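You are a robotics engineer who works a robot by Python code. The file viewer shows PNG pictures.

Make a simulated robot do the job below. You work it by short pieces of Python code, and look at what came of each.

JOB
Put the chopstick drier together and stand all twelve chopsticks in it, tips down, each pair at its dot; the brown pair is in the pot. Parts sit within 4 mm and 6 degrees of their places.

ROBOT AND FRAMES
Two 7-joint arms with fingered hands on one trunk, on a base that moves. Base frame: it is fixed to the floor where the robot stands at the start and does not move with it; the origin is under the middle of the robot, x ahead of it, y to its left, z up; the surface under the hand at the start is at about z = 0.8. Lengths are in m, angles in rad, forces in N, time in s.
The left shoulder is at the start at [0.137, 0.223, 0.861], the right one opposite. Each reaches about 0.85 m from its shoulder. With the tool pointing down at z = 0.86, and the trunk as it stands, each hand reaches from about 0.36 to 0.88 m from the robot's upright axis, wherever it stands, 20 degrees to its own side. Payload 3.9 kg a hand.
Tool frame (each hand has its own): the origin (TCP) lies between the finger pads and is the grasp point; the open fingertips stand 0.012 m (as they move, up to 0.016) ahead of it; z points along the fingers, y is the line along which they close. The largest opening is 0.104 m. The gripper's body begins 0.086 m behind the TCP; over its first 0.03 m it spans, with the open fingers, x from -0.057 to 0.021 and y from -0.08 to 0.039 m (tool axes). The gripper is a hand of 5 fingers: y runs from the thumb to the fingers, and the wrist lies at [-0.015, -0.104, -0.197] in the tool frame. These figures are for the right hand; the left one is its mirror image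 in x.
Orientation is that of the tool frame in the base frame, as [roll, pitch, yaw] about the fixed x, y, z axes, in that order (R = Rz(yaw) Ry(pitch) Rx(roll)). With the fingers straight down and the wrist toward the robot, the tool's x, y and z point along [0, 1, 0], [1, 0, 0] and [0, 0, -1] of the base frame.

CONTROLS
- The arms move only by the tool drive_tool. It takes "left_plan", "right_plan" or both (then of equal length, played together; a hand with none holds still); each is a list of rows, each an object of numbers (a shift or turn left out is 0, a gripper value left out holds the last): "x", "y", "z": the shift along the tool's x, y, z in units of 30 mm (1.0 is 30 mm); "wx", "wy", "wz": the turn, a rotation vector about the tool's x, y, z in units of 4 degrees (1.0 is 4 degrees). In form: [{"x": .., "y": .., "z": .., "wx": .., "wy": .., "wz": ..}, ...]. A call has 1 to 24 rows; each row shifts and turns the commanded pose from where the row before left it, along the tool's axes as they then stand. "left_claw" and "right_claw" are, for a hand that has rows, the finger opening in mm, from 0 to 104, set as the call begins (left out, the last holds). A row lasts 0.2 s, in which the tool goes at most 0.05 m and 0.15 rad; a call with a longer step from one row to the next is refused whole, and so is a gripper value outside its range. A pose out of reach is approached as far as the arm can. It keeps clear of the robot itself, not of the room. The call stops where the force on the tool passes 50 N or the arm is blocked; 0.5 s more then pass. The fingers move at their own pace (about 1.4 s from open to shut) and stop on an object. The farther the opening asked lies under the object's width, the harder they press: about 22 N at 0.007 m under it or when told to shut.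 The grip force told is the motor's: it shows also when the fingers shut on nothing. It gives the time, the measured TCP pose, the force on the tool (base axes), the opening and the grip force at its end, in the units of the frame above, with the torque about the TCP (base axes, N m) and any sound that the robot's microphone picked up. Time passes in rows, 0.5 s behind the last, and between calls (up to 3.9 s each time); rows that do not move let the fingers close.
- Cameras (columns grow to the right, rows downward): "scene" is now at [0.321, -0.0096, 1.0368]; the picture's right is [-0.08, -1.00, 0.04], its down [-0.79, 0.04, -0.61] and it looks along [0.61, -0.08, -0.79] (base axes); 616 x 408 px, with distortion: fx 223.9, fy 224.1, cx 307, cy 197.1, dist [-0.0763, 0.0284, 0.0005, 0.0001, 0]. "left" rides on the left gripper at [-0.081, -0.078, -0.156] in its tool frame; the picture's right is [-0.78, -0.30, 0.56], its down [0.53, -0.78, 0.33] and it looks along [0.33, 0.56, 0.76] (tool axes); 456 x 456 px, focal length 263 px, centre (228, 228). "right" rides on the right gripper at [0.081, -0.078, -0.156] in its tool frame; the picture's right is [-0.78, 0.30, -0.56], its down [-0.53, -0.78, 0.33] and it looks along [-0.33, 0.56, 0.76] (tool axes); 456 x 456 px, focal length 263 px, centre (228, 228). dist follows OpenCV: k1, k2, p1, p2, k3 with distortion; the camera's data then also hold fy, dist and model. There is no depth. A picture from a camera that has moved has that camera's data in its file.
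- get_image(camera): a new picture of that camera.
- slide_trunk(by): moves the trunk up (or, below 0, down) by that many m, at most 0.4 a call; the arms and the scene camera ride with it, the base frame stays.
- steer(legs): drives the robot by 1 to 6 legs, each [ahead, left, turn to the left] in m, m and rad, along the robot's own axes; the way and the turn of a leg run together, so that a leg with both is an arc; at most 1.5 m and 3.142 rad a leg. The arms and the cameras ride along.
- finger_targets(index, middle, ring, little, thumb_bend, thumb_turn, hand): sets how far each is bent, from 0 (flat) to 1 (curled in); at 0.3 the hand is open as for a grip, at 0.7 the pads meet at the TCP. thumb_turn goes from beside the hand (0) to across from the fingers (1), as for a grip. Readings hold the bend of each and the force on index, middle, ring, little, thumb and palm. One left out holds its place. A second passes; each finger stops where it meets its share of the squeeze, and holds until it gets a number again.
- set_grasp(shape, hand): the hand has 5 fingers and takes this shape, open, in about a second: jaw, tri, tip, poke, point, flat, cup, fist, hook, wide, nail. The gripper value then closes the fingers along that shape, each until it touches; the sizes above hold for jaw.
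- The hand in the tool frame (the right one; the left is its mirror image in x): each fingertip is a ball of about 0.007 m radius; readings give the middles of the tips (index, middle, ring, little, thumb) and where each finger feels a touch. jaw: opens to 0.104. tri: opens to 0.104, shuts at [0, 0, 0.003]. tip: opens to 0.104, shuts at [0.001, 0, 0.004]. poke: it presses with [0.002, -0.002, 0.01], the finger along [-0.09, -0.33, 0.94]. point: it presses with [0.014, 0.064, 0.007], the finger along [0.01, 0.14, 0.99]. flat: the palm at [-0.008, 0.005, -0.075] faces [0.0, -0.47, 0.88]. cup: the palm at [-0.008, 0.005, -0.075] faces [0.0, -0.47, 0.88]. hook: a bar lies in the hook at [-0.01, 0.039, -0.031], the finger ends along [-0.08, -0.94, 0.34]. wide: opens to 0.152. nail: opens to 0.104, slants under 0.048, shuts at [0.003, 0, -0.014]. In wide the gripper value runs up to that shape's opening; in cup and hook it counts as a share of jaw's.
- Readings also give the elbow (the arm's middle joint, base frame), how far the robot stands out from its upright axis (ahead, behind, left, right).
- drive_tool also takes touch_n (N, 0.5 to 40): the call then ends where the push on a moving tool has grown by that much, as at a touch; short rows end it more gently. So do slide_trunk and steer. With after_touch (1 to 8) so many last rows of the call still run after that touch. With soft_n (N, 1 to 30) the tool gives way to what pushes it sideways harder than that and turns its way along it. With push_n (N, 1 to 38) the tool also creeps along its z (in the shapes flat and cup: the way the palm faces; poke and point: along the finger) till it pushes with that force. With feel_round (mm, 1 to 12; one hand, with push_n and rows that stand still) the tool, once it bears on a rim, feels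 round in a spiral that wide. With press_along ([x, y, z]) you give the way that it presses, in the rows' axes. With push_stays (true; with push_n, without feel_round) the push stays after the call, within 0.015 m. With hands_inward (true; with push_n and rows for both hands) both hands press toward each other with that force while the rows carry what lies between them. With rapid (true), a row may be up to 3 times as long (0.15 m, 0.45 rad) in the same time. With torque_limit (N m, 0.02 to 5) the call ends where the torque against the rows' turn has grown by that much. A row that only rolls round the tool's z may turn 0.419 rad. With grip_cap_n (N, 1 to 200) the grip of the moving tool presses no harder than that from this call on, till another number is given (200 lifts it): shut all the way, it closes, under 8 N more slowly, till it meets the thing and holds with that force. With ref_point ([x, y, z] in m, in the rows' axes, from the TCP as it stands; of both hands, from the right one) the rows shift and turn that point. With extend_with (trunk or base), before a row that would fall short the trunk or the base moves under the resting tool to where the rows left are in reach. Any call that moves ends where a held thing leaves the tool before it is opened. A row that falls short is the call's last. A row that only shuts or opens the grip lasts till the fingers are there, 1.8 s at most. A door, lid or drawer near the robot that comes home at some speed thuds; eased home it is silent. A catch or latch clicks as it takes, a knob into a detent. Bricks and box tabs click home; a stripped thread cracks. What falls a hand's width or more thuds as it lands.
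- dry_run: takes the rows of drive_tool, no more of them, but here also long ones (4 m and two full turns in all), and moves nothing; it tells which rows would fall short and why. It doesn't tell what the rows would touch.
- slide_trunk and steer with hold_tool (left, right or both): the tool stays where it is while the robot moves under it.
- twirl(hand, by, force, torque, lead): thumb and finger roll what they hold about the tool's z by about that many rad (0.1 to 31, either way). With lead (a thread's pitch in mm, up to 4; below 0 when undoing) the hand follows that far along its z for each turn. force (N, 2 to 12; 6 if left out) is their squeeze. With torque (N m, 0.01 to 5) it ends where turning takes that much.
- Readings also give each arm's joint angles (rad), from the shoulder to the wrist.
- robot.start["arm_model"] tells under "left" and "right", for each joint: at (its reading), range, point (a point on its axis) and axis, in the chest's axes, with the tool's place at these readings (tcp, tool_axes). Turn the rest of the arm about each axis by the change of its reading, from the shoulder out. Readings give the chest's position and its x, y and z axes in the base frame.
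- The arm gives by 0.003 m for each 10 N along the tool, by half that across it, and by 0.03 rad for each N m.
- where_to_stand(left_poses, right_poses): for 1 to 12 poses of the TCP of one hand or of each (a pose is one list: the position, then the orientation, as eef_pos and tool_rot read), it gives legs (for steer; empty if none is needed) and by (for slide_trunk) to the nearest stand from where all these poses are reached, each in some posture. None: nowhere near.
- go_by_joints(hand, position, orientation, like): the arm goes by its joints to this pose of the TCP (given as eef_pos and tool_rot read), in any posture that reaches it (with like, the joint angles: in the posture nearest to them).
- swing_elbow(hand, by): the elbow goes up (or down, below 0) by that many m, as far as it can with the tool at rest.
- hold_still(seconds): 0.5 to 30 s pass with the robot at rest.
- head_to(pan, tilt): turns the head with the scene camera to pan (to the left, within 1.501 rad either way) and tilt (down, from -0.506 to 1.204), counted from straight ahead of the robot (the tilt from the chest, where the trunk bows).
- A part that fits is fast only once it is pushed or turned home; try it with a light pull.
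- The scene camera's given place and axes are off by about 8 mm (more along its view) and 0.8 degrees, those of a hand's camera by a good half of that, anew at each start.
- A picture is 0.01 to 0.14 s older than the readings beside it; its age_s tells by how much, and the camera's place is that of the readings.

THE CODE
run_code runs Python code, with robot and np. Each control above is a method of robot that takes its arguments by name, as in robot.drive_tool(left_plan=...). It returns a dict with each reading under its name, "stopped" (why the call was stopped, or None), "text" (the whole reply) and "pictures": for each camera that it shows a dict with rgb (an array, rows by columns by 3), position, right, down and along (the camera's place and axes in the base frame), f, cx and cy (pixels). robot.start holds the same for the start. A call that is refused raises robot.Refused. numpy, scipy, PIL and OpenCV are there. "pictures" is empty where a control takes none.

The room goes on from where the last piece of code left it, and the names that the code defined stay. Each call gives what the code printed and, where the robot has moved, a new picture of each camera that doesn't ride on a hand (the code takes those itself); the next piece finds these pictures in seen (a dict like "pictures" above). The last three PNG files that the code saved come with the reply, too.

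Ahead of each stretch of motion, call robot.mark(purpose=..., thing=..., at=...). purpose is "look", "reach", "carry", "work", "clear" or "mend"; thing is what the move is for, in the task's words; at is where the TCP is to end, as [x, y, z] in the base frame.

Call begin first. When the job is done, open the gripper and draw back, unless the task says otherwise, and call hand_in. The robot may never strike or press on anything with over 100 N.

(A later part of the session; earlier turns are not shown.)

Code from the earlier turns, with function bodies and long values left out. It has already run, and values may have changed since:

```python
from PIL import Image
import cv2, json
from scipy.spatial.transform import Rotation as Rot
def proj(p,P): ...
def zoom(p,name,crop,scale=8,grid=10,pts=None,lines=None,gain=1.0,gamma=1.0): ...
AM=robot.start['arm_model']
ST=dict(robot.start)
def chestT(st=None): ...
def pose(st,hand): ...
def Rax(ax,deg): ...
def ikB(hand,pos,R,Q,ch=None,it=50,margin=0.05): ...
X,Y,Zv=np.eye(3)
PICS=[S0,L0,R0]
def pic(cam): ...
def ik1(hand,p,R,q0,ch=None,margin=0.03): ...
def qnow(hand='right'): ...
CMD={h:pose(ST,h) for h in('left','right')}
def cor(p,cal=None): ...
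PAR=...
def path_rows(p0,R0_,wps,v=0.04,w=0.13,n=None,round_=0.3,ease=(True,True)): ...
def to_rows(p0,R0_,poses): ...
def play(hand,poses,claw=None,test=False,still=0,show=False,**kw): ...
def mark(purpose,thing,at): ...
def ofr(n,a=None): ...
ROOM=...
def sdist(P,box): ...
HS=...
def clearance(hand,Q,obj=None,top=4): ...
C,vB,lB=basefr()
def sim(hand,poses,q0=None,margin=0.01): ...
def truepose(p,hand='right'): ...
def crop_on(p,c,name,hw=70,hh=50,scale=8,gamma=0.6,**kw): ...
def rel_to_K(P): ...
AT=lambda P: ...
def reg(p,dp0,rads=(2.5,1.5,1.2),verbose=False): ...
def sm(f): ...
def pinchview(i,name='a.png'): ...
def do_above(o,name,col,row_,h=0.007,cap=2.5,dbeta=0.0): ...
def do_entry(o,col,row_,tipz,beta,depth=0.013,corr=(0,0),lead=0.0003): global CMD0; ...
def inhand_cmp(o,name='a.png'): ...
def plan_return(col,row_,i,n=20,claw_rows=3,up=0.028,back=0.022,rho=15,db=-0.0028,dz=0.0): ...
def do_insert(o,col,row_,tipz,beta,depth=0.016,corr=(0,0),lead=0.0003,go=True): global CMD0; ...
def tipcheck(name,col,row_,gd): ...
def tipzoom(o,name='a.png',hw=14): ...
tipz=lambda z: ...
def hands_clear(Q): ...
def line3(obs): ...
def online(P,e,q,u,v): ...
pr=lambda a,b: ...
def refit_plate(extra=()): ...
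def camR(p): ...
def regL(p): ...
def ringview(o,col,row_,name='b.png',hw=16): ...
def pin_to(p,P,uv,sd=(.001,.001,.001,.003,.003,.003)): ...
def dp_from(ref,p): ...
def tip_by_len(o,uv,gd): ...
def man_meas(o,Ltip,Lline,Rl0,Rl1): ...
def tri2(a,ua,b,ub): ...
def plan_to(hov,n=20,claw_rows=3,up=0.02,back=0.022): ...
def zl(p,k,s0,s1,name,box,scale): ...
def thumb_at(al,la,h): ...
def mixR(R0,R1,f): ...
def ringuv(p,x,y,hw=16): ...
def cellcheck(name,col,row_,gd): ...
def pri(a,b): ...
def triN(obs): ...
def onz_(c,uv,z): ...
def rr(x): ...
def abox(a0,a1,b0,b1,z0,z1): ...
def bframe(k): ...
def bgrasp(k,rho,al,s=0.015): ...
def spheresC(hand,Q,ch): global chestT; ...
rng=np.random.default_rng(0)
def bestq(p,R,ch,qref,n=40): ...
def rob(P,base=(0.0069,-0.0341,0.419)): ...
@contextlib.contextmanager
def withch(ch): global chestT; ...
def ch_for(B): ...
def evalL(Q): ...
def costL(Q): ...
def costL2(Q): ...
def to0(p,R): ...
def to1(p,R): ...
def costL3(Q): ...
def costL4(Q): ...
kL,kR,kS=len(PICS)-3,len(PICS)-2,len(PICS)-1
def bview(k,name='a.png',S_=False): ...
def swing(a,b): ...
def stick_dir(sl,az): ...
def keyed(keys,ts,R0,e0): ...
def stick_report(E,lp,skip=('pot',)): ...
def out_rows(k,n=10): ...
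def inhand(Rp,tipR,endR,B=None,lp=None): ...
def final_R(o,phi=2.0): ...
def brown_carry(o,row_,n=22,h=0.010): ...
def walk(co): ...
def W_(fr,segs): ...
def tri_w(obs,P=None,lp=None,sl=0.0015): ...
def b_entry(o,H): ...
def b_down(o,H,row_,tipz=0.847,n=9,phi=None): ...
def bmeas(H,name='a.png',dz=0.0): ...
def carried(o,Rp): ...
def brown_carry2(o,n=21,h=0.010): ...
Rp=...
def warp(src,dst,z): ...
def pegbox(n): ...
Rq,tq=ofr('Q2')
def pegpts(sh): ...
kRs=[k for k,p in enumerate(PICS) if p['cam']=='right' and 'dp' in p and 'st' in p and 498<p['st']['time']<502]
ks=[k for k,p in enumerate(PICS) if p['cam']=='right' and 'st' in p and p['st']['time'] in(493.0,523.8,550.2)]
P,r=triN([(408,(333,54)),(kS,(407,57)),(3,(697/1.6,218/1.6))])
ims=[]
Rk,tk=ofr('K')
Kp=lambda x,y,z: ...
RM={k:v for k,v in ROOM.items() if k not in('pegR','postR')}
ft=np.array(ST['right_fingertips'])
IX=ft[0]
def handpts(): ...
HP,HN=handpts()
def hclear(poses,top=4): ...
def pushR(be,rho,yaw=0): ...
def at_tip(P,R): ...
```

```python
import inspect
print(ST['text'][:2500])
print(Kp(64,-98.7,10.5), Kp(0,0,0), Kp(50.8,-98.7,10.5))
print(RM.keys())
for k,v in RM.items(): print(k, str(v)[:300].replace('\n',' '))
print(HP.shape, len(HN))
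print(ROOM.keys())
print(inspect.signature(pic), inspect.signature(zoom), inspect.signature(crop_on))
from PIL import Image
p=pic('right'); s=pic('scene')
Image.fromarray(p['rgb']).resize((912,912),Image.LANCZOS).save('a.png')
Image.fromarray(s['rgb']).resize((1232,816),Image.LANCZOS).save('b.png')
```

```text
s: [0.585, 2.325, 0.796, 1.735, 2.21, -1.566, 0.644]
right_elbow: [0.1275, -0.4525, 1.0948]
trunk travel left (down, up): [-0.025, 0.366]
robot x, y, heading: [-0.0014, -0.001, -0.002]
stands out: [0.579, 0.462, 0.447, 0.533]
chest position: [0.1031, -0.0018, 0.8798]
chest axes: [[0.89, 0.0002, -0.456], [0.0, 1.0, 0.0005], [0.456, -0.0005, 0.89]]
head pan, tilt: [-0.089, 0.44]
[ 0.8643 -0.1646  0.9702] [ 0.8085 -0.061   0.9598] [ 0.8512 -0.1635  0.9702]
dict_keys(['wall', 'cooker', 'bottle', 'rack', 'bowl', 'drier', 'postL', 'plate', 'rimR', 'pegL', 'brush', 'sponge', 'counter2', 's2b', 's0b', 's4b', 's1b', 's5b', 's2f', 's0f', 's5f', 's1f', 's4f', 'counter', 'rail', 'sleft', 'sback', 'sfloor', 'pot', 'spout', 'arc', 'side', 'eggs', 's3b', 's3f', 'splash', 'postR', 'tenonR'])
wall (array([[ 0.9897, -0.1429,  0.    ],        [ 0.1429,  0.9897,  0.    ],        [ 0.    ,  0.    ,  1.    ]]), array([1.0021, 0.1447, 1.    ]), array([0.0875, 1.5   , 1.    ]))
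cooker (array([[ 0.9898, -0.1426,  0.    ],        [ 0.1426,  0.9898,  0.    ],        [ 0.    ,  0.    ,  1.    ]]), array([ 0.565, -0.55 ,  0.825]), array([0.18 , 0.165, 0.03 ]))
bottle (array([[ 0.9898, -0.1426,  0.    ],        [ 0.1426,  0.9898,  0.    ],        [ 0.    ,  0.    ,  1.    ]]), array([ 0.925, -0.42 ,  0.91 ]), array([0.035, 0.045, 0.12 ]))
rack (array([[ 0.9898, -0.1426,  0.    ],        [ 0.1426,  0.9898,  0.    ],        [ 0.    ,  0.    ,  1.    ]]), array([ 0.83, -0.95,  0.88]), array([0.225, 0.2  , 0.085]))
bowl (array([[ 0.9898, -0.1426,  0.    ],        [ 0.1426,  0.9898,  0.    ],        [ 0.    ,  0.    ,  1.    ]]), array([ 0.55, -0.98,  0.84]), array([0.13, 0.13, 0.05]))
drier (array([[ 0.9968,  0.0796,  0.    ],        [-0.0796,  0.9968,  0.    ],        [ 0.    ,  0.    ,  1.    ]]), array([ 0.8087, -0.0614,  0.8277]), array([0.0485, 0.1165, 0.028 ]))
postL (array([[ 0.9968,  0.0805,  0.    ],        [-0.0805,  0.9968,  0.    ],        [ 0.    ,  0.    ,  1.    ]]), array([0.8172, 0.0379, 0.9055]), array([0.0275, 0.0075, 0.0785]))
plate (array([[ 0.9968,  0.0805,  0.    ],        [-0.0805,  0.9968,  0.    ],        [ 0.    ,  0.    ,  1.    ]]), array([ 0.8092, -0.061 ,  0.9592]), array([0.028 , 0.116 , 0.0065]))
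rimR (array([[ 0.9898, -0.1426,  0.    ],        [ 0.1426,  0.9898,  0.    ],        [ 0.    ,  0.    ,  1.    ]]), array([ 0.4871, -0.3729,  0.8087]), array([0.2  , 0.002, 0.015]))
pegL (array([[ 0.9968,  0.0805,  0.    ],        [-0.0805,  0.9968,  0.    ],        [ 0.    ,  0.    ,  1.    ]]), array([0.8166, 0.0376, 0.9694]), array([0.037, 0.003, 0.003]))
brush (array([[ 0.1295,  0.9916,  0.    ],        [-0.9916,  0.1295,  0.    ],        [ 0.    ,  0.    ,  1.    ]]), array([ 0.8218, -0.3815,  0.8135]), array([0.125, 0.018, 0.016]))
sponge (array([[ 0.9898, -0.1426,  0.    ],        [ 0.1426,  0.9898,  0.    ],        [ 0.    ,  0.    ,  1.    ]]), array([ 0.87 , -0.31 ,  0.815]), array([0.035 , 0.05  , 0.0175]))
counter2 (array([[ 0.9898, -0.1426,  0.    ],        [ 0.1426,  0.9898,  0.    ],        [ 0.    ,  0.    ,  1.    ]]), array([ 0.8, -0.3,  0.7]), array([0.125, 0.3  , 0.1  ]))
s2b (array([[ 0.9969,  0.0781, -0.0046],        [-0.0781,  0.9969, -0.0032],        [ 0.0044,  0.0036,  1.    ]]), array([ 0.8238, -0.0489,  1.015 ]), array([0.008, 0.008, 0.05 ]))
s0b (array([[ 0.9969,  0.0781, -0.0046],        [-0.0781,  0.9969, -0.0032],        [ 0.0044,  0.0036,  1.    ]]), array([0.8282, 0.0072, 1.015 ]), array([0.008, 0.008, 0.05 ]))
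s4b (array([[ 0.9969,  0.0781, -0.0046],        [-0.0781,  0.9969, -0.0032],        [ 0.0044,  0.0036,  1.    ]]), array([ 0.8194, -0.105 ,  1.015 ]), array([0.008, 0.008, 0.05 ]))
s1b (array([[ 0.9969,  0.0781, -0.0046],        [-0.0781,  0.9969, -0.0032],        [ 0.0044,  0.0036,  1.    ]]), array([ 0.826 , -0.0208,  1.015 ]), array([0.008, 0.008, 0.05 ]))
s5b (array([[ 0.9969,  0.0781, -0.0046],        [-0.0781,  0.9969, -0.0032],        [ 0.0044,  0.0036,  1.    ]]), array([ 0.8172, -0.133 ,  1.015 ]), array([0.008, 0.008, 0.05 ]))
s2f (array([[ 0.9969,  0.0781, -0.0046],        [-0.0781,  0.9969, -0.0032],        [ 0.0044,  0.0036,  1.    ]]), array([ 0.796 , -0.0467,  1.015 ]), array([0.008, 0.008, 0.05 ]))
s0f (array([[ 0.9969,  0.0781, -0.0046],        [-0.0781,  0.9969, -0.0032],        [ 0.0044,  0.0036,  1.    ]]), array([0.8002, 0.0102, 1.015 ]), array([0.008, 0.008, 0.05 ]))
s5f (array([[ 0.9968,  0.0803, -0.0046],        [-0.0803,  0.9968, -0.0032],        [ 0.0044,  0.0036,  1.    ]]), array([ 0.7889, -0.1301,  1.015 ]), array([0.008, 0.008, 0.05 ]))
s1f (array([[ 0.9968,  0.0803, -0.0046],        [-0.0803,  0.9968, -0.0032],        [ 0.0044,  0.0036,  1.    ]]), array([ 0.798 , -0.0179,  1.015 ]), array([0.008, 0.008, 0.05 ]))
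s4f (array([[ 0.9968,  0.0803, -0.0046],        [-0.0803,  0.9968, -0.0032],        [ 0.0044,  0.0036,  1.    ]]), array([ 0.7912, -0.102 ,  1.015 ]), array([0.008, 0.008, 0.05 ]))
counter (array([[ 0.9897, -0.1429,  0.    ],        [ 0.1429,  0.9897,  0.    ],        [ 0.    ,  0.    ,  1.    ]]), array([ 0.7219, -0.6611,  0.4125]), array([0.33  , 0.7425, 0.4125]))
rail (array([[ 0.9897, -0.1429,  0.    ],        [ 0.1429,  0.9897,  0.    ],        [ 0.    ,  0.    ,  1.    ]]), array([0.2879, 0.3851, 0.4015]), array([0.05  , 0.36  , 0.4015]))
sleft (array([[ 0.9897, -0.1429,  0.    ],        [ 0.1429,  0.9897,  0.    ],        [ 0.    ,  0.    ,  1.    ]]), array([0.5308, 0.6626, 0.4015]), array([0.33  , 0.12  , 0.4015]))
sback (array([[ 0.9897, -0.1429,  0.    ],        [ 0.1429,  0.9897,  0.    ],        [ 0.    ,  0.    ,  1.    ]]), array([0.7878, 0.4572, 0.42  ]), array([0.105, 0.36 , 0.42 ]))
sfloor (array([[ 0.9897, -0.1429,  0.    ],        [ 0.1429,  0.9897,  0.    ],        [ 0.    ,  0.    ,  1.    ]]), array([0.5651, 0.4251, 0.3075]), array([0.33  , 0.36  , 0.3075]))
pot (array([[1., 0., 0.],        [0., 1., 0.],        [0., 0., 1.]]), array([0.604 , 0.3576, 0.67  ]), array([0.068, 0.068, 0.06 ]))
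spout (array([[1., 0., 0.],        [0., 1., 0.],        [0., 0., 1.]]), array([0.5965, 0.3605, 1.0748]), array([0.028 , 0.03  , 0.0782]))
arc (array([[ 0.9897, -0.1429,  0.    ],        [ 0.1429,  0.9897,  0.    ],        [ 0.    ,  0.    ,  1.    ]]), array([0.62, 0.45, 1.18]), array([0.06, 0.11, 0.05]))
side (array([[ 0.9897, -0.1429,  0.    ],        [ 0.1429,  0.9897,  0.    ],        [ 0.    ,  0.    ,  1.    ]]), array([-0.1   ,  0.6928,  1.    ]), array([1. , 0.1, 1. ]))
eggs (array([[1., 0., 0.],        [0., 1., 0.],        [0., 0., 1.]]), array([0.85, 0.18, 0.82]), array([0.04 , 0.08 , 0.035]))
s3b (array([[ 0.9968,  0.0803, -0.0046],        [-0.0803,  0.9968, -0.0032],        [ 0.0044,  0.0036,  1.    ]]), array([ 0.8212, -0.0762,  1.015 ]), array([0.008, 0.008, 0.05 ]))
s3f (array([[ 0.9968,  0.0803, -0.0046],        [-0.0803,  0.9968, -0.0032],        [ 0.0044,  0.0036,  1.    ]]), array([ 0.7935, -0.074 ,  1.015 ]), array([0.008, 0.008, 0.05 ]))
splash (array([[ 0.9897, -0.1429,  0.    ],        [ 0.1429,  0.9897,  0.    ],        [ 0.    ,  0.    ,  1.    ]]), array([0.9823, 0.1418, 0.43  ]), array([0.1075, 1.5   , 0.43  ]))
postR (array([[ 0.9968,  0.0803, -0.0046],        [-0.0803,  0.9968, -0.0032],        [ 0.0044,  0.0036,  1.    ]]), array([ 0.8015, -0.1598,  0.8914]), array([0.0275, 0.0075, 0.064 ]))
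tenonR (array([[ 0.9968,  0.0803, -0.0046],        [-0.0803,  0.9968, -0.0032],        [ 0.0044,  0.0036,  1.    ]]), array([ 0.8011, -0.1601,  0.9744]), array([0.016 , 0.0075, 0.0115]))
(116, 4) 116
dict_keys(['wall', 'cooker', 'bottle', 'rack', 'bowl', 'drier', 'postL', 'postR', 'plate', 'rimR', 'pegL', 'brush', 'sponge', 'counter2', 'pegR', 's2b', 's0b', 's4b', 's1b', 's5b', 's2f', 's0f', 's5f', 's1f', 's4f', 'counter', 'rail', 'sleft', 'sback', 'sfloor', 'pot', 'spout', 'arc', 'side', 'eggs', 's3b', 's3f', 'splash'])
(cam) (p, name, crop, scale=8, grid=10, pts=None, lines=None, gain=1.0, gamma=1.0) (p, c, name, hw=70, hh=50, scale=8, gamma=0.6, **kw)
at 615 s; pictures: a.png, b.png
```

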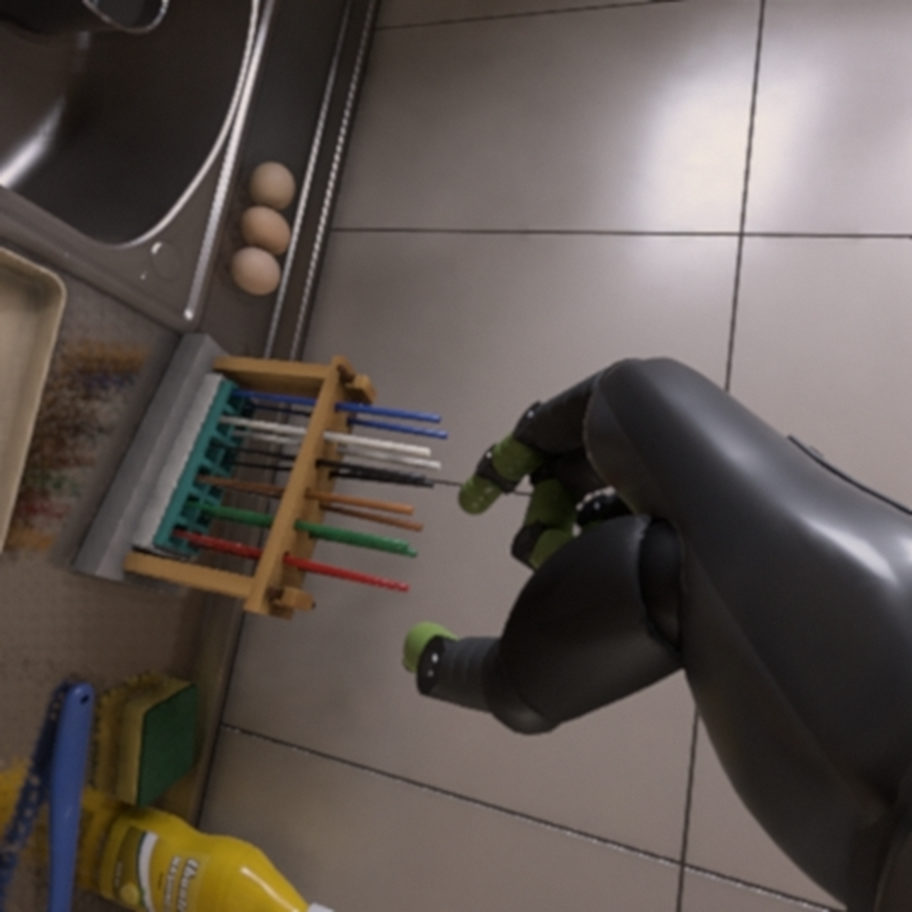

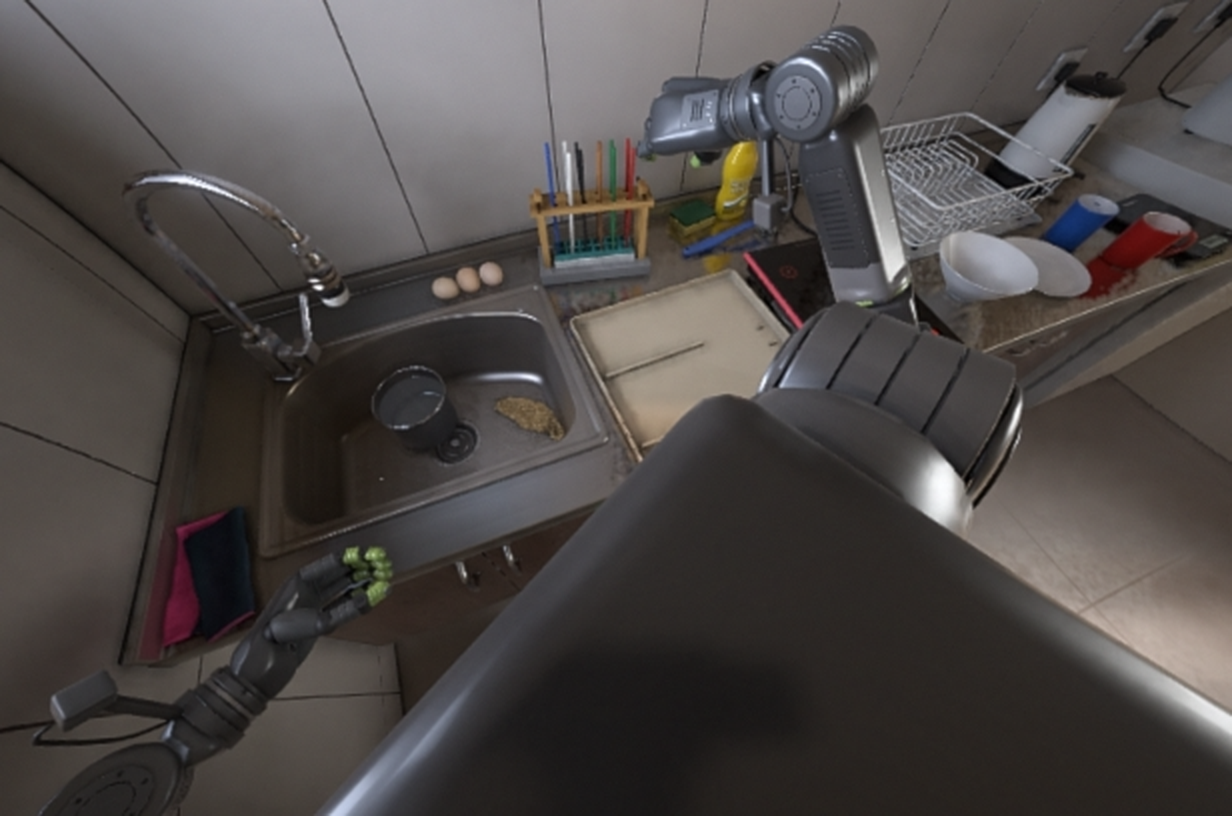

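```python
np.set_printoptions(precision=4,suppress=True,linewidth=160)
for k in ['time','right_eef_pos','right_tool_rot','right_opening','right_shape','right_bend','right_fingertips','right_joint angles','right_elbow','trunk travel left (down, up)','robot x, y, heading','stands out','chest position','chest axes','head pan, tilt']:
    print(k,ST[k])
for n,h in zip(HN,HP): print(n,(h*1000).round(1).tolist(),end='; ')
print()
r=ikB('right',CMD['right'][0],CMD['right'][1],np.array([ST['right_joint angles']]*2))
print(type(r),[getattr(x,'shape',x) for x in r])
print(AM['right'].keys() if isinstance(AM['right'],dict) else type(AM['right']))
print(robot.start['arm_model']['right'])
print(chestT())
```

```text
time 615.4
right_eef_pos [0.5785, -0.1297, 1.1576]
right_tool_rot [3.081, 0.807, 2.764]
right_opening 0.044
right_shape tip
right_bend [0.52, 0.93, 0.95, 0.96, 0.52, 1.0]
right_fingertips [[-0.0002, 0.029, 0.0032], [-0.0087, -0.0044, -0.0464], [-0.0252, -0.0074, -0.0559], [-0.0357, -0.0076, -0.0626], [-0.0003, -0.0307, 0.0029]]
right_joint angles [-0.159, 0.853, 0.93, 2.246, 1.047, -1.491, -0.878]
right_elbow [0.2622, -0.2988, 1.0634]
trunk travel left (down, up) [-0.379, 0.012]
robot x, y, heading [-0.0087, 0.0909, 0.623]
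stands out [0.38, 0.311, 0.467, 0.558]
chest position [-0.0339, 0.0773, 1.2673]
chest axes [[0.8118, 0.584, 0.0], [-0.584, 0.8118, 0.001], [0.0006, -0.0009, 1.0]]
head pan, tilt [-0.848, 0.998]
index [-0.2, 29.0, 3.2, 8.0]; index [1.1, 33.5, -3.9, 8.2]; index [2.4, 38.0, -10.9, 8.5]; index [3.7, 42.5, -18.0, 8.7]; index [5.0, 47.0, -25.0, 9.0]; index2 [5.0, 47.0, -25.0, 10.0]; index2 [6.5, 50.0, -37.5, 10.5]; index2 [8.0, 53.0, -50.0, 11.0]; index3 [8.0, 53.0, -50.0, 12.0]; index3 [8.0, 50.3, -63.3, 13.0]; index3 [8.0, 47.7, -76.7, 14.0]; index3 [8.0, 45.0, -90.0, 15.0]; thumb [-0.3, -30.7, 2.9, 12.0]; thumb [-0.2, -35.0, -7.8, 13.0]; thumb [-0.2, -39.4, -18.6, 14.0]; thumb [-0.1, -43.7, -29.3, 15.0]; thumb [0.0, -48.0, -40.0, 16.0]; thumb2 [0.0, -48.0, -40.0, 18.0]; thumb2 [0.0, -43.7, -60.0, 20.0]; thumb2 [0.0, -39.3, -80.0, 22.0]; thumb2 [0.0, -35.0, -100.0, 24.0]; palm [-45.0, -40.0, -120.0, 14.0]; palm [-45.0, -40.0, -98.8, 14.0]; palm [-45.0, -40.0, -77.5, 14.0]; palm [-45.0, -40.0, -56.2, 14.0]; palm [-45.0, -40.0, -35.0, 14.0]; palm [-45.0, -18.8, -120.0, 14.0]; palm [-45.0, -18.8, -98.8, 14.0]; palm [-45.0, -18.8, -77.5, 14.0]; palm [-45.0, -18.8, -56.2, 14.0]; palm [-45.0, -18.8, -35.0, 14.0]; palm [-45.0, 2.5, -120.0, 14.0]; palm [-45.0, 2.5, -98.8, 14.0]; palm [-45.0, 2.5, -77.5, 14.0]; palm [-45.0, 2.5, -56.2, 14.0]; palm [-45.0, 2.5, -35.0, 14.0]; palm [-45.0, 23.8, -120.0, 14.0]; palm [-45.0, 23.8, -98.8, 14.0]; palm [-45.0, 23.8, -77.5, 14.0]; palm [-45.0, 23.8, -56.2, 14.0]; palm [-45.0, 23.8, -35.0, 14.0]; palm [-45.0, 45.0, -120.0, 14.0]; palm [-45.0, 45.0, -98.8, 14.0]; palm [-45.0, 45.0, -77.5, 14.0]; palm [-45.0, 45.0, -56.2, 14.0]; palm [-45.0, 45.0, -35.0, 14.0]; palm [-26.3, -40.0, -120.0, 14.0]; palm [-26.3, -40.0, -98.8, 14.0]; palm [-26.3, -40.0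, -77.5, 14.0]; palm [-26.3, -40.0, -56.2, 14.0]; palm [-26.3, -40.0, -35.0, 14.0]; palm [-26.3, -18.8, -120.0, 14.0]; palm [-26.3, -18.8, -98.8, 14.0]; palm [-26.3, -18.8, -77.5, 14.0]; palm [-26.3, -18.8, -56.2, 14.0]; palm [-26.3, -18.8, -35.0, 14.0]; palm [-26.3, 2.5, -120.0, 14.0]; palm [-26.3, 2.5, -98.8, 14.0]; palm [-26.3, 2.5, -77.5, 14.0]; palm [-26.3, 2.5, -56.2, 14.0]; palm [-26.3, 2.5, -35.0, 14.0]; palm [-26.3, 23.8, -120.0, 14.0]; palm [-26.3, 23.8, -98.8, 14.0]; palm [-26.3, 23.8, -77.5, 14.0]; palm [-26.3, 23.8, -56.2, 14.0]; palm [-26.3, 23.8, -35.0, 14.0]; palm [-26.3, 45.0, -120.0, 14.0]; palm [-26.3, 45.0, -98.8, 14.0]; palm [-26.3, 45.0, -77.5, 14.0]; palm [-26.3, 45.0, -56.2, 14.0]; palm [-26.3, 45.0, -35.0, 14.0]; palm [-7.7, -40.0, -120.0, 14.0]; palm [-7.7, -40.0, -98.8, 14.0]; palm [-7.7, -40.0, -77.5, 14.0]; palm [-7.7, -40.0, -56.2, 14.0]; palm [-7.7, -40.0, -35.0, 14.0]; palm [-7.7, -18.8, -120.0, 14.0]; palm [-7.7, -18.8, -98.8, 14.0]; palm [-7.7, -18.8, -77.5, 14.0]; palm [-7.7, -18.8, -56.2, 14.0]; palm [-7.7, -18.8, -35.0, 14.0]; palm [-7.7, 2.5, -120.0, 14.0]; palm [-7.7, 2.5, -98.8, 14.0]; palm [-7.7, 2.5, -77.5, 14.0]; palm [-7.7, 2.5, -56.2, 14.0]; palm [-7.7, 2.5, -35.0, 14.0]; palm [-7.7, 23.8, -120.0, 14.0]; palm [-7.7, 23.8, -98.8, 14.0]; palm [-7.7, 23.8, -77.5, 14.0]; palm [-7.7, 23.8, -56.2, 14.0]; palm [-7.7, 23.8, -35.0, 14.0]; palm [-7.7, 45.0, -120.0, 14.0]; palm [-7.7, 45.0, -98.8, 14.0]; palm [-7.7, 45.0, -77.5, 14.0]; palm [-7.7, 45.0, -56.2, 14.0]; palm [-7.7, 45.0, -35.0, 14.0]; palm [11.0, -40.0, -120.0, 14.0]; palm [11.0, -40.0, -98.8, 14.0]; palm [11.0, -40.0, -77.5, 14.0]; palm [11.0, -18.8, -120.0, 14.0]; palm [11.0, -18.8, -98.8, 14.0]; palm [11.0, -18.8, -77.5, 14.0]; palm [11.0, 2.5, -120.0, 14.0]; palm [11.0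, 2.5, -98.8, 14.0]; palm [11.0, 2.5, -77.5, 14.0]; palm [11.0, 23.8, -120.0, 14.0]; palm [11.0, 23.8, -98.8, 14.0]; palm [11.0, 23.8, -77.5, 14.0]; palm [11.0, 45.0, -120.0, 14.0]; palm [11.0, 45.0, -98.8, 14.0]; palm [11.0, 45.0, -77.5, 14.0]; wrist/cam [-15.0, -20.0, -120.0, 40.0]; wrist/cam [-15.0, -60.0, -150.0, 40.0]; wrist/cam [81.0, -78.0, -156.0, 30.0]; wrist/cam [40.0, -85.0, -170.0, 20.0]; wrist [-15.0, -104.0, -197.0, 50.0]; 
<class 'tuple'> [(2, 7), (2,), (2, 7, 3)]
dict_keys(['at', 'range', 'point', 'axis', 'slides', 'tcp', 'tool_axes'])
{'at': [0.58399, 2.32443, 0.7957, 1.73451, 2.21011, -1.56591, 0.64472], 'range': [[-1.15192, 2.96706], [-0.40143, 2.56563], [-2.56563, 2.56563], [0.03491, 2.51327], [-2.86234, 2.86234], [-2.00713, 2.00713], [-3.00197, 3.00197]], 'point': [[0.0375, -0.1531, -0.0001], [0.0374, -0.2226, -0.0001], [0.0002, -0.2942, 0.056], [-0.0808, -0.4516, 0.2032], [-0.0532, -0.4061, 0.2865], [0.0192, -0.2825, 0.4339], [0.0688, -0.2825, 0.41]], 'axis': [[-0.0002, -1.0, 0.0005], [-0.8328, -0.0001, -0.5535], [-0.379, -0.7288, 0.5703], [-0.8772, 0.4792, 0.0293], [0.3525, 0.6014, 0.717], [0.2618, -0.7989, 0.5414], [0.9001, -0.0002, -0.4356]], 'slides': [False, False, False, False, False, False, False], 'tcp': [0.2022, -0.2675, 0.3062], 'tool_axes': [[0.0, 1.0, -0.0006], [0.8896, 0.0003, 0.4567], [0.4567, -0.0005, -0.8896]]}
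(array([[ 0.8118, -0.584 ,  0.0006],
       [ 0.584 ,  0.8118, -0.0009],
       [ 0.    ,  0.001 ,  1.    ]]), array([-0.0339,  0.0773,  1.2673]))
at 615 s; pictures: none, as the robot has not moved
```

```python
HP45=HP.copy(); HN45=list(HN); IX45=IX.copy()
def seg(a,b,ra,rb,n): return [np.r_[np.array(a)+(np.array(b)-np.array(a))*t, ra+(rb-ra)*t]/1000 for t in np.linspace(0,1,n)]
L_=[];N_=[]
for nm,s_ in [('index',seg((6,59,3),(7,60,-25),8,9.5,5)),('index2',seg((7,60,-25),(8,57,-50),10,11,3)),('index3',seg((8,57,-50),(8,45,-90),12,15,4)),
              ('thumb',seg((0,-60,2),(0,-56,-40),12,16,5)),('thumb2',seg((0,-56,-40),(0,-35,-100),18,24,4))]:
    L_+=s_; N_+=[nm]*len(s_)
for n,h in zip(HN45,HP45):
    if n in('palm','wrist/cam','wrist'): L_.append(h); N_.append(n)
HP=np.array(L_); HN=N_; IX=np.array([0.006,0.059,0.003])
qn=np.array(ST['right_joint angles']); rgR=np.array(AM['right']['range'])
print(pushR(0,0,0), pushR(10,0,0)[:,2], pushR(0,10,0)[:,2], pushR(0,0,10)[:,1])
res=[]
for be in (-30,-20,-10,0,10):
  for rho in (15,25,35,45):
    for yaw in (-20,-10,0,10):
        R=pushR(be,rho,yaw)
        ps=[at_tip(Kp(x,-98.7,8.5),R) for x in (66,44.5)]
        ps=[p if isinstance(p,tuple) else (p,R) for p in ps]
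        hc=hclear(ps,top=2)
        Q0=np.vstack([qn,qn+rng.normal(0,0.3,(7,7))])
        Q,e,_=ikB('right',ps[0][0],R,Q0,it=80)
        i=0 if e[0]<1e-3 else e.argmin()
        mg=np.minimum(Q[i]-rgR[:,0],rgR[:,1]-Q[i]).min()
        res.append((be,rho,yaw,hc,e[i],mg,Q[i],i))
        if e[i]<2e-3: print(be,rho,yaw,hc,round(e[i],4),round(mg,2),Q[i].round(2),i)
```

```text
[[-0.9968  0.0805  0.    ]
 [ 0.0805  0.9968  0.    ]
 [ 0.      0.     -1.    ]] [ 0.1731 -0.014  -0.9848] [ 0.014   0.1731 -0.9848] [-0.0938  0.9956  0.    ]
at 615 s; pictures: none, as the robot has not moved
```

```python
def pushR2(be,rho,yaw):
    R0_=np.c_[lB,vB,-Zv]     # x left, y forward, z down
    # be>0: fingers point forward; rho>0: fingers point left (hand leans right); yaw>0: y turns to the left
    return Rax(vB,rho)@Rax(lB,-be)@Rax(Zv,yaw)@R0_
print(pushR2(10,0,0)[:,2],pushR2(0,10,0)[:,2],pushR2(0,0,10)[:,1],np.linalg.det(pushR2(0,0,0)))
res=[]
for be in (-10,0,10,20,30):
  for rho in (10,20,30,45):
    for yaw in (-15,0,15,30):
        R=pushR2(be,rho,yaw)
        ps=[at_tip(Kp(x,-98.7,8.5),R) for x in (66,44.5)]
        ps=[p if isinstance(p,tuple) else (p,R) for p in ps]
        hc=hclear(ps,top=2)
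        Q0=np.vstack([qn,qn+rng.normal(0,0.3,(7,7))])
        Q,e,_=ikB('right',ps[0][0],R,Q0,it=80)
        i=0 if e[0]<1e-3 else e.argmin()
        mg=np.minimum(Q[i]-rgR[:,0],rgR[:,1]-Q[i]).min()
        res.append((be,rho,yaw,hc,e[i],mg,Q[i],i))
        if e[i]<2e-3: print(be,rho,yaw,hc,round(e[i],4),round(mg,2),Q[i].round(2),i)
```

```text
[ 0.1731 -0.014  -0.9848] [ 0.014   0.1731 -0.9848] [0.9956 0.0938 0.    ] 1.0000000000000002
-10 10 -15 [(-0.007, 's5f', 'palm'), (-0.003, 's5b', 'palm')] 0.0 0.4 [ 1.11  0.78  0.01  0.44  0.3  -1.22  0.29] 0
-10 10 0 [(0.008, 'plate', 'index'), (0.012, 'tenonR', 'palm')] 0.0 0.27 [ 1.16  0.84 -0.02  0.31  0.54 -1.14 -0.08] 0
-10 20 -15 [(0.006, 's5f', 'thumb2'), (0.008, 'plate', 'index')] 0.0 0.29 [ 1.15  0.83  0.06  0.32  0.46 -1.17  0.2 ] 0
0 10 -15 [(-0.006, 's5f', 'palm'), (0.0, 's5b', 'palm')] 0.0 0.79 [ 0.79  0.71  0.28  0.85  0.21 -1.22  0.37] 0
0 10 0 [(0.007, 'tenonR', 'palm'), (0.008, 'plate', 'index')] 0.0 0.77 [ 0.74  0.8   0.27  0.8   0.49 -1.14  0.04] 0
0 10 15 [(0.008, 'plate', 'index'), (0.012, 'tenonR', 'palm')] 0.0 0.56 [ 0.83  0.87  0.21  0.59  0.76 -1.08 -0.38] 0
0 20 -15 [(0.005, 'tenonR', 'palm'), (0.006, 's5f', 'palm')] 0.0 0.78 [ 0.77  0.75  0.35  0.82  0.38 -1.19  0.33] 0
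0 20 0 [(0.008, 'plate', 'index'), (0.008, 'tenonR', 'palm')] 0.0 0.69 [ 0.74  0.81  0.35  0.73  0.65 -1.11 -0.03] 0
0 20 15 [(0.008, 'plate', 'index'), (0.013, 'postR', 'index')] 0.0 0.38 [ 0.89  0.89  0.28  0.42  0.9  -1.06 -0.52] 0
0 30 -15 [(0.005, 'tenonR', 'palm'), (0.008, 'plate', 'index')] 0.0 0.71 [ 0.76  0.78  0.42  0.75  0.55 -1.17  0.28] 0
0 30 0 [(0.008, 'plate', 'index'), (0.01, 'tenonR', 'palm')] 0.0 0.58 [ 0.76  0.83  0.42  0.61  0.8  -1.09 -0.12] 0
0 45 -15 [(0.006, 'tenonR', 'palm'), (0.008, 'plate', 'index')] 0.0 0.53 [ 0.78  0.83  0.5   0.56  0.8  -1.13  0.16] 0
0 45 0 [(0.008, 'plate', 'index'), (0.013, 'postR', 'index')] 0.0004 0.09 [ 0.99  0.92  0.47  0.13  1.   -1.03 -0.42] 0
10 10 -15 [(-0.007, 's5f', 'palm'), (-0.007, 'tenonR', 'palm')] 0.0 0.91 [ 0.64  0.58  0.49  1.06  0.07 -1.1   0.36] 0
10 10 0 [(-0.004, 'tenonR', 'palm'), (0.008, 'plate', 'index')] 0.0 0.98 [ 0.57  0.67  0.48  1.02  0.38 -1.03  0.04] 0
10 10 15 [(0.008, 'plate', 'index'), (0.008, 'tenonR', 'palm')] 0.0 0.84 [ 0.58  0.78  0.44  0.87  0.7  -0.98 -0.36] 0
10 10 30 [(0.008, 'plate', 'index'), (0.013, 'postR', 'index')] 0.0 0.52 [ 0.75  0.88  0.33  0.55  0.98 -0.99 -0.85] 0
10 20 -15 [(-0.006, 'tenonR', 'palm'), (0.006, 'plate', 'palm')] 0.0 0.92 [ 0.62  0.61  0.55  1.03  0.24 -1.09  0.35] 0
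10 20 0 [(-0.001, 'tenonR', 'palm'), (0.006, 'plate', 'palm')] 0.0 0.93 [ 0.56  0.69  0.56  0.96  0.54 -1.   -0.01] 0
10 20 15 [(0.008, 'plate', 'index'), (0.01, 'tenonR', 'palm')] 0.0 0.74 [ 0.59  0.78  0.52  0.78  0.86 -0.97 -0.45] 0
10 20 30 [(0.008, 'plate', 'index'), (0.013, 'postR', 'index')] 0.0 0.23 [ 0.89  0.91  0.4   0.26  1.11 -0.98 -1.06] 0
10 30 -15 [(-0.007, 'tenonR', 'palm'), (0.003, 'plate', 'palm')] 0.0 0.94 [ 0.61  0.63  0.61  0.99  0.41 -1.07  0.33] 0
10 30 0 [(0.002, 'tenonR', 'palm'), (0.004, 'plate', 'palm')] 0.0 0.86 [ 0.56  0.7   0.62  0.89  0.71 -0.99 -0.06] 0
10 30 15 [(0.008, 'plate', 'index'), (0.012, 'postR', 'thumb')] 0.0 0.61 [ 0.62  0.79  0.6   0.64  1.01 -0.97 -0.55] 0
10 45 -15 [(-0.008, 'tenonR', 'palm'), (-0.001, 'plate', 'palm')] 0.0 0.85 [ 0.6   0.66  0.7   0.89  0.67 -1.05  0.27] 0
10 45 0 [(-0.0, 'plate', 'palm'), (0.005, 'tenonR', 'palm')] 0.0 0.7 [ 0.58  0.72  0.72  0.73  0.96 -0.98 -0.18] 0
10 45 15 [(0.008, 'plate', 'index'), (0.008, 'postR', 'thumb')] 0.0 0.18 [ 0.8   0.87  0.68  0.22  1.23 -0.98 -0.84] 0
20 10 -15 [(-0.016, 'tenonR', 'palm'), (-0.006, 'plate', 'palm')] 0.0 0.83 [ 0.58  0.43  0.67  1.17 -0.05 -0.91  0.29] 0
20 10 0 [(-0.006, 'tenonR', 'palm'), (-0.005, 'plate', 'palm')] 0.0 0.93 [ 0.5   0.53  0.65  1.13  0.29 -0.86 -0.05] 0
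20 10 15 [(0.004, 'tenonR', 'palm'), (0.005, 'plate', 'palm')] 0.0 0.97 [ 0.47  0.66  0.6   1.01  0.66 -0.83 -0.44] 0
20 10 30 [(0.008, 'plate', 'index'), (0.009, 'tenonR', 'palm')] 0.0 0.75 [ 0.54  0.78  0.52  0.78  0.99 -0.87 -0.89] 0
20 20 -15 [(-0.016, 'tenonR', 'palm'), (-0.009, 'plate', 'palm')] 0.0 0.85 [ 0.57  0.45  0.72  1.15  0.12 -0.92  0.29] 0
20 20 0 [(-0.008, 'plate', 'palm'), (-0.005, 'tenonR', 'palm')] 0.0 0.95 [ 0.49  0.55  0.7   1.09  0.46 -0.85 -0.07] 0
20 20 15 [(0.004, 'plate', 'palm'), (0.007, 'tenonR', 'palm')] 0.0 0.9 [ 0.48  0.66  0.67  0.93  0.83 -0.83 -0.51] 0
20 20 30 [(0.008, 'plate', 'index'), (0.01, 'tenonR', 'index2')] 0.0 0.61 [ 0.58  0.78  0.61  0.65  1.15 -0.89 -1.01] 0
20 30 -15 [(-0.015, 'tenonR', 'palm'), (-0.011, 'plate', 'palm')] 0.0 0.87 [ 0.56  0.47  0.76  1.12  0.28 -0.92  0.3 ] 0
20 30 0 [(-0.01, 'plate', 'palm'), (-0.004, 'tenonR', 'palm')] 0.0 0.96 [ 0.49  0.56  0.75  1.03  0.63 -0.84 -0.1 ] 0
20 30 15 [(0.003, 'plate', 'palm'), (0.003, 'postR', 'thumb')] 0.0 0.81 [ 0.5   0.66  0.74  0.84  1.   -0.83 -0.59] 0
20 30 30 [(0.007, 'plate', 'index'), (0.01, 'tenonR', 'index2')] 0.0 0.41 [ 0.66  0.8   0.68  0.44  1.29 -0.92 -1.17] 0
20 45 -15 [(-0.014, 'plate', 'palm'), (-0.012, 'tenonR', 'palm')] 0.0 0.91 [ 0.55  0.5   0.83  1.05  0.53 -0.92  0.29] 0
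20 45 0 [(-0.015, 'plate', 'palm'), (-0.005, 'tenonR', 'palm')] 0.0 0.89 [ 0.5   0.57  0.83  0.93  0.88 -0.84 -0.16] 0
20 45 15 [(0.0, 'plate', 'palm'), (0.002, 'postR', 'thumb')] 0.0 0.62 [ 0.55  0.67  0.84  0.66  1.23 -0.87 -0.72] 0
30 10 -15 [(-0.02, 'tenonR', 'palm'), (-0.017, 'plate', 'palm')] 0.0 0.68 [ 0.59  0.28  0.86  1.2  -0.11 -0.66  0.14] 0
30 10 0 [(-0.019, 'plate', 'palm'), (-0.008, 'postR', 'palm')] 0.0 0.81 [ 0.48  0.4   0.78  1.16  0.29 -0.65 -0.21] 0
30 10 15 [(-0.001, 'plate', 'palm'), (0.001, 'tenonR', 'palm')] 0.0 0.95 [ 0.42  0.55  0.7   1.06  0.71 -0.65 -0.61] 0
30 10 30 [(0.004, 'tenonR', 'palm'), (0.007, 'plate', 'index')] 0.0 0.84 [ 0.44  0.69  0.64  0.88  1.06 -0.73 -1.05] 0
30 20 -15 [(-0.021, 'tenonR', 'palm'), (-0.016, 'plate', 'palm')] 0.0 0.7 [ 0.58  0.3   0.88  1.19  0.05 -0.69  0.17] 0
30 20 0 [(-0.019, 'plate', 'palm'), (-0.01, 'postR', 'palm')] 0.0 0.82 [ 0.48  0.42  0.82  1.13  0.46 -0.65 -0.21] 0
30 20 15 [(-0.002, 'plate', 'palm'), (-0.002, 'postR', 'thumb')] 0.0 0.95 [ 0.43  0.55  0.76  1.    0.89 -0.65 -0.67] 0
30 20 30 [(0.005, 'tenonR', 'index2'), (0.006, 'plate', 'index')] 0.0 0.73 [ 0.48  0.68  0.72  0.77  1.23 -0.76 -1.16] 0
30 30 -15 [(-0.021, 'tenonR', 'palm'), (-0.016, 'plate', 'palm')] 0.0 0.72 [ 0.57  0.32  0.9   1.18  0.2  -0.72  0.2 ] 0
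30 30 0 [(-0.018, 'plate', 'palm'), (-0.013, 'postR', 'palm')] 0.0 0.83 [ 0.48  0.42  0.86  1.09  0.62 -0.66 -0.22] 0
30 30 15 [(-0.006, 'postR', 'thumb'), (-0.003, 'plate', 'palm')] 0.0 0.89 [ 0.45  0.54  0.82  0.92  1.06 -0.67 -0.73] 0
30 30 30 [(0.005, 'tenonR', 'index2'), (0.006, 'plate', 'palm')] 0.0 0.6 [ 0.53  0.68  0.79  0.63  1.38 -0.8  -1.27] 0
30 45 -15 [(-0.02, 'tenonR', 'palm'), (-0.018, 'plate', 'palm')] 0.0 0.75 [ 0.56  0.35  0.95  1.14  0.43 -0.75  0.24] 0
30 45 0 [(-0.018, 'plate', 'palm'), (-0.015, 'postR', 'palm')] 0.0 0.84 [ 0.49  0.44  0.91  1.02  0.86 -0.67 -0.24] 0
30 45 15 [(-0.006, 'plate', 'palm'), (-0.003, 'postR', 'thumb')] 0.0 0.76 [ 0.49  0.54  0.91  0.79  1.28 -0.72 -0.83] 0
30 45 30 [(-0.009, 'postR', 'thumb'), (0.005, 'plate', 'palm')] 0.0 0.24 [ 0.66  0.75  0.91  0.27  1.56 -0.9  -1.49] 0
at 615 s; pictures: none, as the robot has not moved
```

```python
RP=pushR2(3,18,10)
def tipP(x,y,z,R=None):
    R=RP if R is None else R
    return (Kp(x,y,z)-R@IX, R)
p0,R0c=CMD['right']
print('index now in K',(Rk.T@(p0+R0c@IX-tk)*1000).round(0), 'rot',np.degrees(Rot.from_matrix(R0c.T@RP).magnitude()))
Rm=mixR(R0c,RP,0.75)
wps=[tipP(-15,-150,135,Rm), tipP(62,-118,75), tipP(68,-103,42)]
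PS=path_rows(p0,R0c,wps,v=0.035,w=0.125)
print(len(PS))
for i,ps in enumerate(PS):
    print(i,(Rk.T@(ps[0]+ps[1]@IX-tk)*1000).round(0),hclear([ps],top=2))
S_=sim('right',PS)
print(type(S_),[getattr(x,'shape',x) for x in S_] if isinstance(S_,tuple) else S_.shape)
Qs=S_[0] if isinstance(S_,tuple) else S_
print(np.array(Qs).round(2)); 
if isinstance(S_,tuple): print(np.round(S_[1],4))
print(clearance('right',np.array(Qs),top=6)); print(hands_clear(np.array(Qs)))
play('right',PS,test=True)
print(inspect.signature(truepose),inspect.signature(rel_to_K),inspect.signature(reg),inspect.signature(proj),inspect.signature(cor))
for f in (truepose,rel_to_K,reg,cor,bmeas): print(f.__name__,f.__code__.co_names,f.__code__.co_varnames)
```

```text
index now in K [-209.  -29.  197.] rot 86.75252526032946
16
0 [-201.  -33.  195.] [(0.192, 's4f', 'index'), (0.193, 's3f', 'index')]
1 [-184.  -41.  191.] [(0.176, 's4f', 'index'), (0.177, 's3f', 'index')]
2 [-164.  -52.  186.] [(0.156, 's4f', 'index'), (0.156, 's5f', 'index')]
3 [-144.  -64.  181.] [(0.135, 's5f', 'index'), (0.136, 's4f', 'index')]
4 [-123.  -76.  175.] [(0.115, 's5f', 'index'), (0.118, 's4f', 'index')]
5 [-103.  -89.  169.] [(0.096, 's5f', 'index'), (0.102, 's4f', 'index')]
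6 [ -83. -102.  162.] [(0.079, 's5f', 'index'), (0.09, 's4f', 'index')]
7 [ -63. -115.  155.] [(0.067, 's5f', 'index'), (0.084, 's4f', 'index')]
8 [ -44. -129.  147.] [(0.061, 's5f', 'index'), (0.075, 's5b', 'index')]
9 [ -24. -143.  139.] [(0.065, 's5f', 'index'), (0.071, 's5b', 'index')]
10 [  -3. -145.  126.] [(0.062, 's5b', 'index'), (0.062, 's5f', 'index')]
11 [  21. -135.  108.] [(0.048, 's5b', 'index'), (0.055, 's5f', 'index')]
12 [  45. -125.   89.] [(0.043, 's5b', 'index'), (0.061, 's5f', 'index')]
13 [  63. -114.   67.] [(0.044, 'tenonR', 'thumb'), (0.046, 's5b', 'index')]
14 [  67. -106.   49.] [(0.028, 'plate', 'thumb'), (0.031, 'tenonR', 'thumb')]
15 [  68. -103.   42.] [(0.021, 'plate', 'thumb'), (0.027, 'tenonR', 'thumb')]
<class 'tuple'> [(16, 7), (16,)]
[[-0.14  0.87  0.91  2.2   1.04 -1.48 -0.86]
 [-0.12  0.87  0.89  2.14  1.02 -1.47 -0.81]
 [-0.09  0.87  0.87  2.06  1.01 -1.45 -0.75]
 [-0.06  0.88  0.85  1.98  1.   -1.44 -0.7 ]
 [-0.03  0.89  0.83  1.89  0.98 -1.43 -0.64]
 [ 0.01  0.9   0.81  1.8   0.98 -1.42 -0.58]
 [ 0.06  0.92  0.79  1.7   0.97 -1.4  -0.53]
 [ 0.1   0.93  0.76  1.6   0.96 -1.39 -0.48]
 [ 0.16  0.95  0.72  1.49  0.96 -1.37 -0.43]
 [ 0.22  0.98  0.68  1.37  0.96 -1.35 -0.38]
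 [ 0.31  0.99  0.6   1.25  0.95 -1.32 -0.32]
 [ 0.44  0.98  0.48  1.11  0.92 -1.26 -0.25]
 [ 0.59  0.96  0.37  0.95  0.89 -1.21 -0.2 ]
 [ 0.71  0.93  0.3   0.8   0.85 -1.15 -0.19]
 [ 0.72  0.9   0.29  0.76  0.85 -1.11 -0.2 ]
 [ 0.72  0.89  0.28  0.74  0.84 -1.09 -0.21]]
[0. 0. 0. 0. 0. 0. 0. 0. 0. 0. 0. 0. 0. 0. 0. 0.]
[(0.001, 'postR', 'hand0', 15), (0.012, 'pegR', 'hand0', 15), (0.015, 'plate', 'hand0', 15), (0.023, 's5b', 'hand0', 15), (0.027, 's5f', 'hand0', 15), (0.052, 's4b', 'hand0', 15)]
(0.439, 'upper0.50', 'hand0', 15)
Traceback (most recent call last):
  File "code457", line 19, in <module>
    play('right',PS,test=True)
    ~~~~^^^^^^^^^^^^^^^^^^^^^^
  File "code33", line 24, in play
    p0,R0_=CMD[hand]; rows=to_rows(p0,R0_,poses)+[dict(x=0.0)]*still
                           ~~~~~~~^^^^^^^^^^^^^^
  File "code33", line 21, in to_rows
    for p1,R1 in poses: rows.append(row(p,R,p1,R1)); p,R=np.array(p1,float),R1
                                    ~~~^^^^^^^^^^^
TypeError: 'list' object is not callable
at 615 s; pictures: none, as the robot has not moved
```

```python
def row(p,R,p1,R1):
    d=R.T@(np.array(p1,float)-np.array(p,float))/0.03
    w=Rot.from_matrix(R.T@R1).as_rotvec()/np.radians(4)
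    return dict(x=float(d[0]),y=float(d[1]),z=float(d[2]),wx=float(w[0]),wy=float(w[1]),wz=float(w[2]))
rows_=to_rows(p0,R0c,PS)
print(max(np.linalg.norm([r['x'],r['y'],r['z']])*0.03 for r in rows_),max(np.linalg.norm([r['wx'],r['wy'],r['wz']])*np.radians(4) for r in rows_))
d=robot.dry_run(right_plan=rows_); print(d['text'][:600])
import dis
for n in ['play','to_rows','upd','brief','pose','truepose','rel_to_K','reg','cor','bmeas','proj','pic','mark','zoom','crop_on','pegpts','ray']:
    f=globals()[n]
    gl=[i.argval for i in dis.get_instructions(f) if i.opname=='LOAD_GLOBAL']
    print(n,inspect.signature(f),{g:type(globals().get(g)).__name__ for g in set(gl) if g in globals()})
```

```text
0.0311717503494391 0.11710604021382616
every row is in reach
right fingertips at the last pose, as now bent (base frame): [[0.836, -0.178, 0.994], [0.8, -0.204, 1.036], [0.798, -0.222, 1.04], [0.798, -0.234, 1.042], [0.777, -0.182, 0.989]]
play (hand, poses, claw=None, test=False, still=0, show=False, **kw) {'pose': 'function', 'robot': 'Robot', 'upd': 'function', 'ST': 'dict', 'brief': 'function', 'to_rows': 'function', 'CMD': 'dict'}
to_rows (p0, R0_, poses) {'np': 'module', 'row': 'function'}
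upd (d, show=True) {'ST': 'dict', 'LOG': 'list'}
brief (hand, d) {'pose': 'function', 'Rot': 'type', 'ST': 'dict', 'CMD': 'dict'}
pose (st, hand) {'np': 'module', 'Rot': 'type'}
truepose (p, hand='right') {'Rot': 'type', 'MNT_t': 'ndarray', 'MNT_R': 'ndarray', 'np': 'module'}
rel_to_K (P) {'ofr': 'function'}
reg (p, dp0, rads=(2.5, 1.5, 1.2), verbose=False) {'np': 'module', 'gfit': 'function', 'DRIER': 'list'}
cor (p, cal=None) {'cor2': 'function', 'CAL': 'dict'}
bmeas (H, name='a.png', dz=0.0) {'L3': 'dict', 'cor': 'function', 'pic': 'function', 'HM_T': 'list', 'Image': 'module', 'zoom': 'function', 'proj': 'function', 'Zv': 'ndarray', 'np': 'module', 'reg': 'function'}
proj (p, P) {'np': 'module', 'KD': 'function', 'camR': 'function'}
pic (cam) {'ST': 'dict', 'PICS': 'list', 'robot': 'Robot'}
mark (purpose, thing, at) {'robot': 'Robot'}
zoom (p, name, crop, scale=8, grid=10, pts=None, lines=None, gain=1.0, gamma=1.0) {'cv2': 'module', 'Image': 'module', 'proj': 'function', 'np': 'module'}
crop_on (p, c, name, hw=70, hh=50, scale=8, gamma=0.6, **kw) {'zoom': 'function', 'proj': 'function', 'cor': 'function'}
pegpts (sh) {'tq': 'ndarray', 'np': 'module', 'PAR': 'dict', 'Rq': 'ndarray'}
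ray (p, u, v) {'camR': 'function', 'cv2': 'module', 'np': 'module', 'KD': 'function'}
at 615 s; pictures: scene
```

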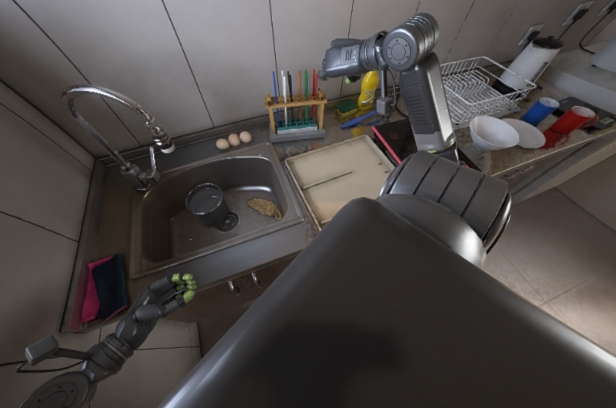

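```python
print(PS[-1][0]+RP@IX45)
assert np.linalg.norm(PS[-1][0]+RP@IX45-np.array([0.836,-0.178,0.994]))<0.005
mark('mend','peg',tipP(68,-98.7,9)[0].round(4).tolist())
d=play('right',PS,claw=104)
print(ST['right_fingertips'],ST['right_opening'],ST['right_force'],ST['right_joint angles'],ST['right_bend'])
pA=pic('right')
Image.fromarray(pA['rgb']).resize((1368,1368),Image.LANCZOS).save('a.png')
pe,Re=pose(ST,'right')
print('index in K (FK)',(Rk.T@(pe+Re@np.array(ST['right_fingertips'][0])-tk)*1000).round(1))
```

```text
[ 0.8387 -0.1772  0.9966]
t 619.7 stopped None pos [ 0.8075 -0.1794  0.9933] err [-0.0021  0.0006 -0.0034] rot err [ 0.002  0.001 -0.004] F [-0.1, 0.4, 0.3] T [-0.02, 0.02, 0.01] open 0.0989 grip 0.0
   q [0.677, 0.881, 0.339, 0.799, 0.819, -1.121, -0.195] elbow [0.3947, -0.2051, 1.1197] ff [0.0, 0.0, 0.1, 0.0, 0.0, 0.0]
   >> right joints allow a turn about the tool's z of: [1.396, -0.349]
[[-0.0003, 0.0578, 0.0015], [-0.0087, -0.0044, -0.0464], [-0.0252, -0.0074, -0.0559], [-0.0357, -0.0076, -0.0626], [-0.0001, -0.0601, 0.0026]] 0.0989 [-0.1, 0.4, 0.3] [0.677, 0.881, 0.339, 0.799, 0.819, -1.121, -0.195] [0.3, 0.93, 0.95, 0.96, 0.33, 0.97]
index in K (FK) [  65.7 -109.4   38. ]
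at 620 s; pictures: scene, a.png
```

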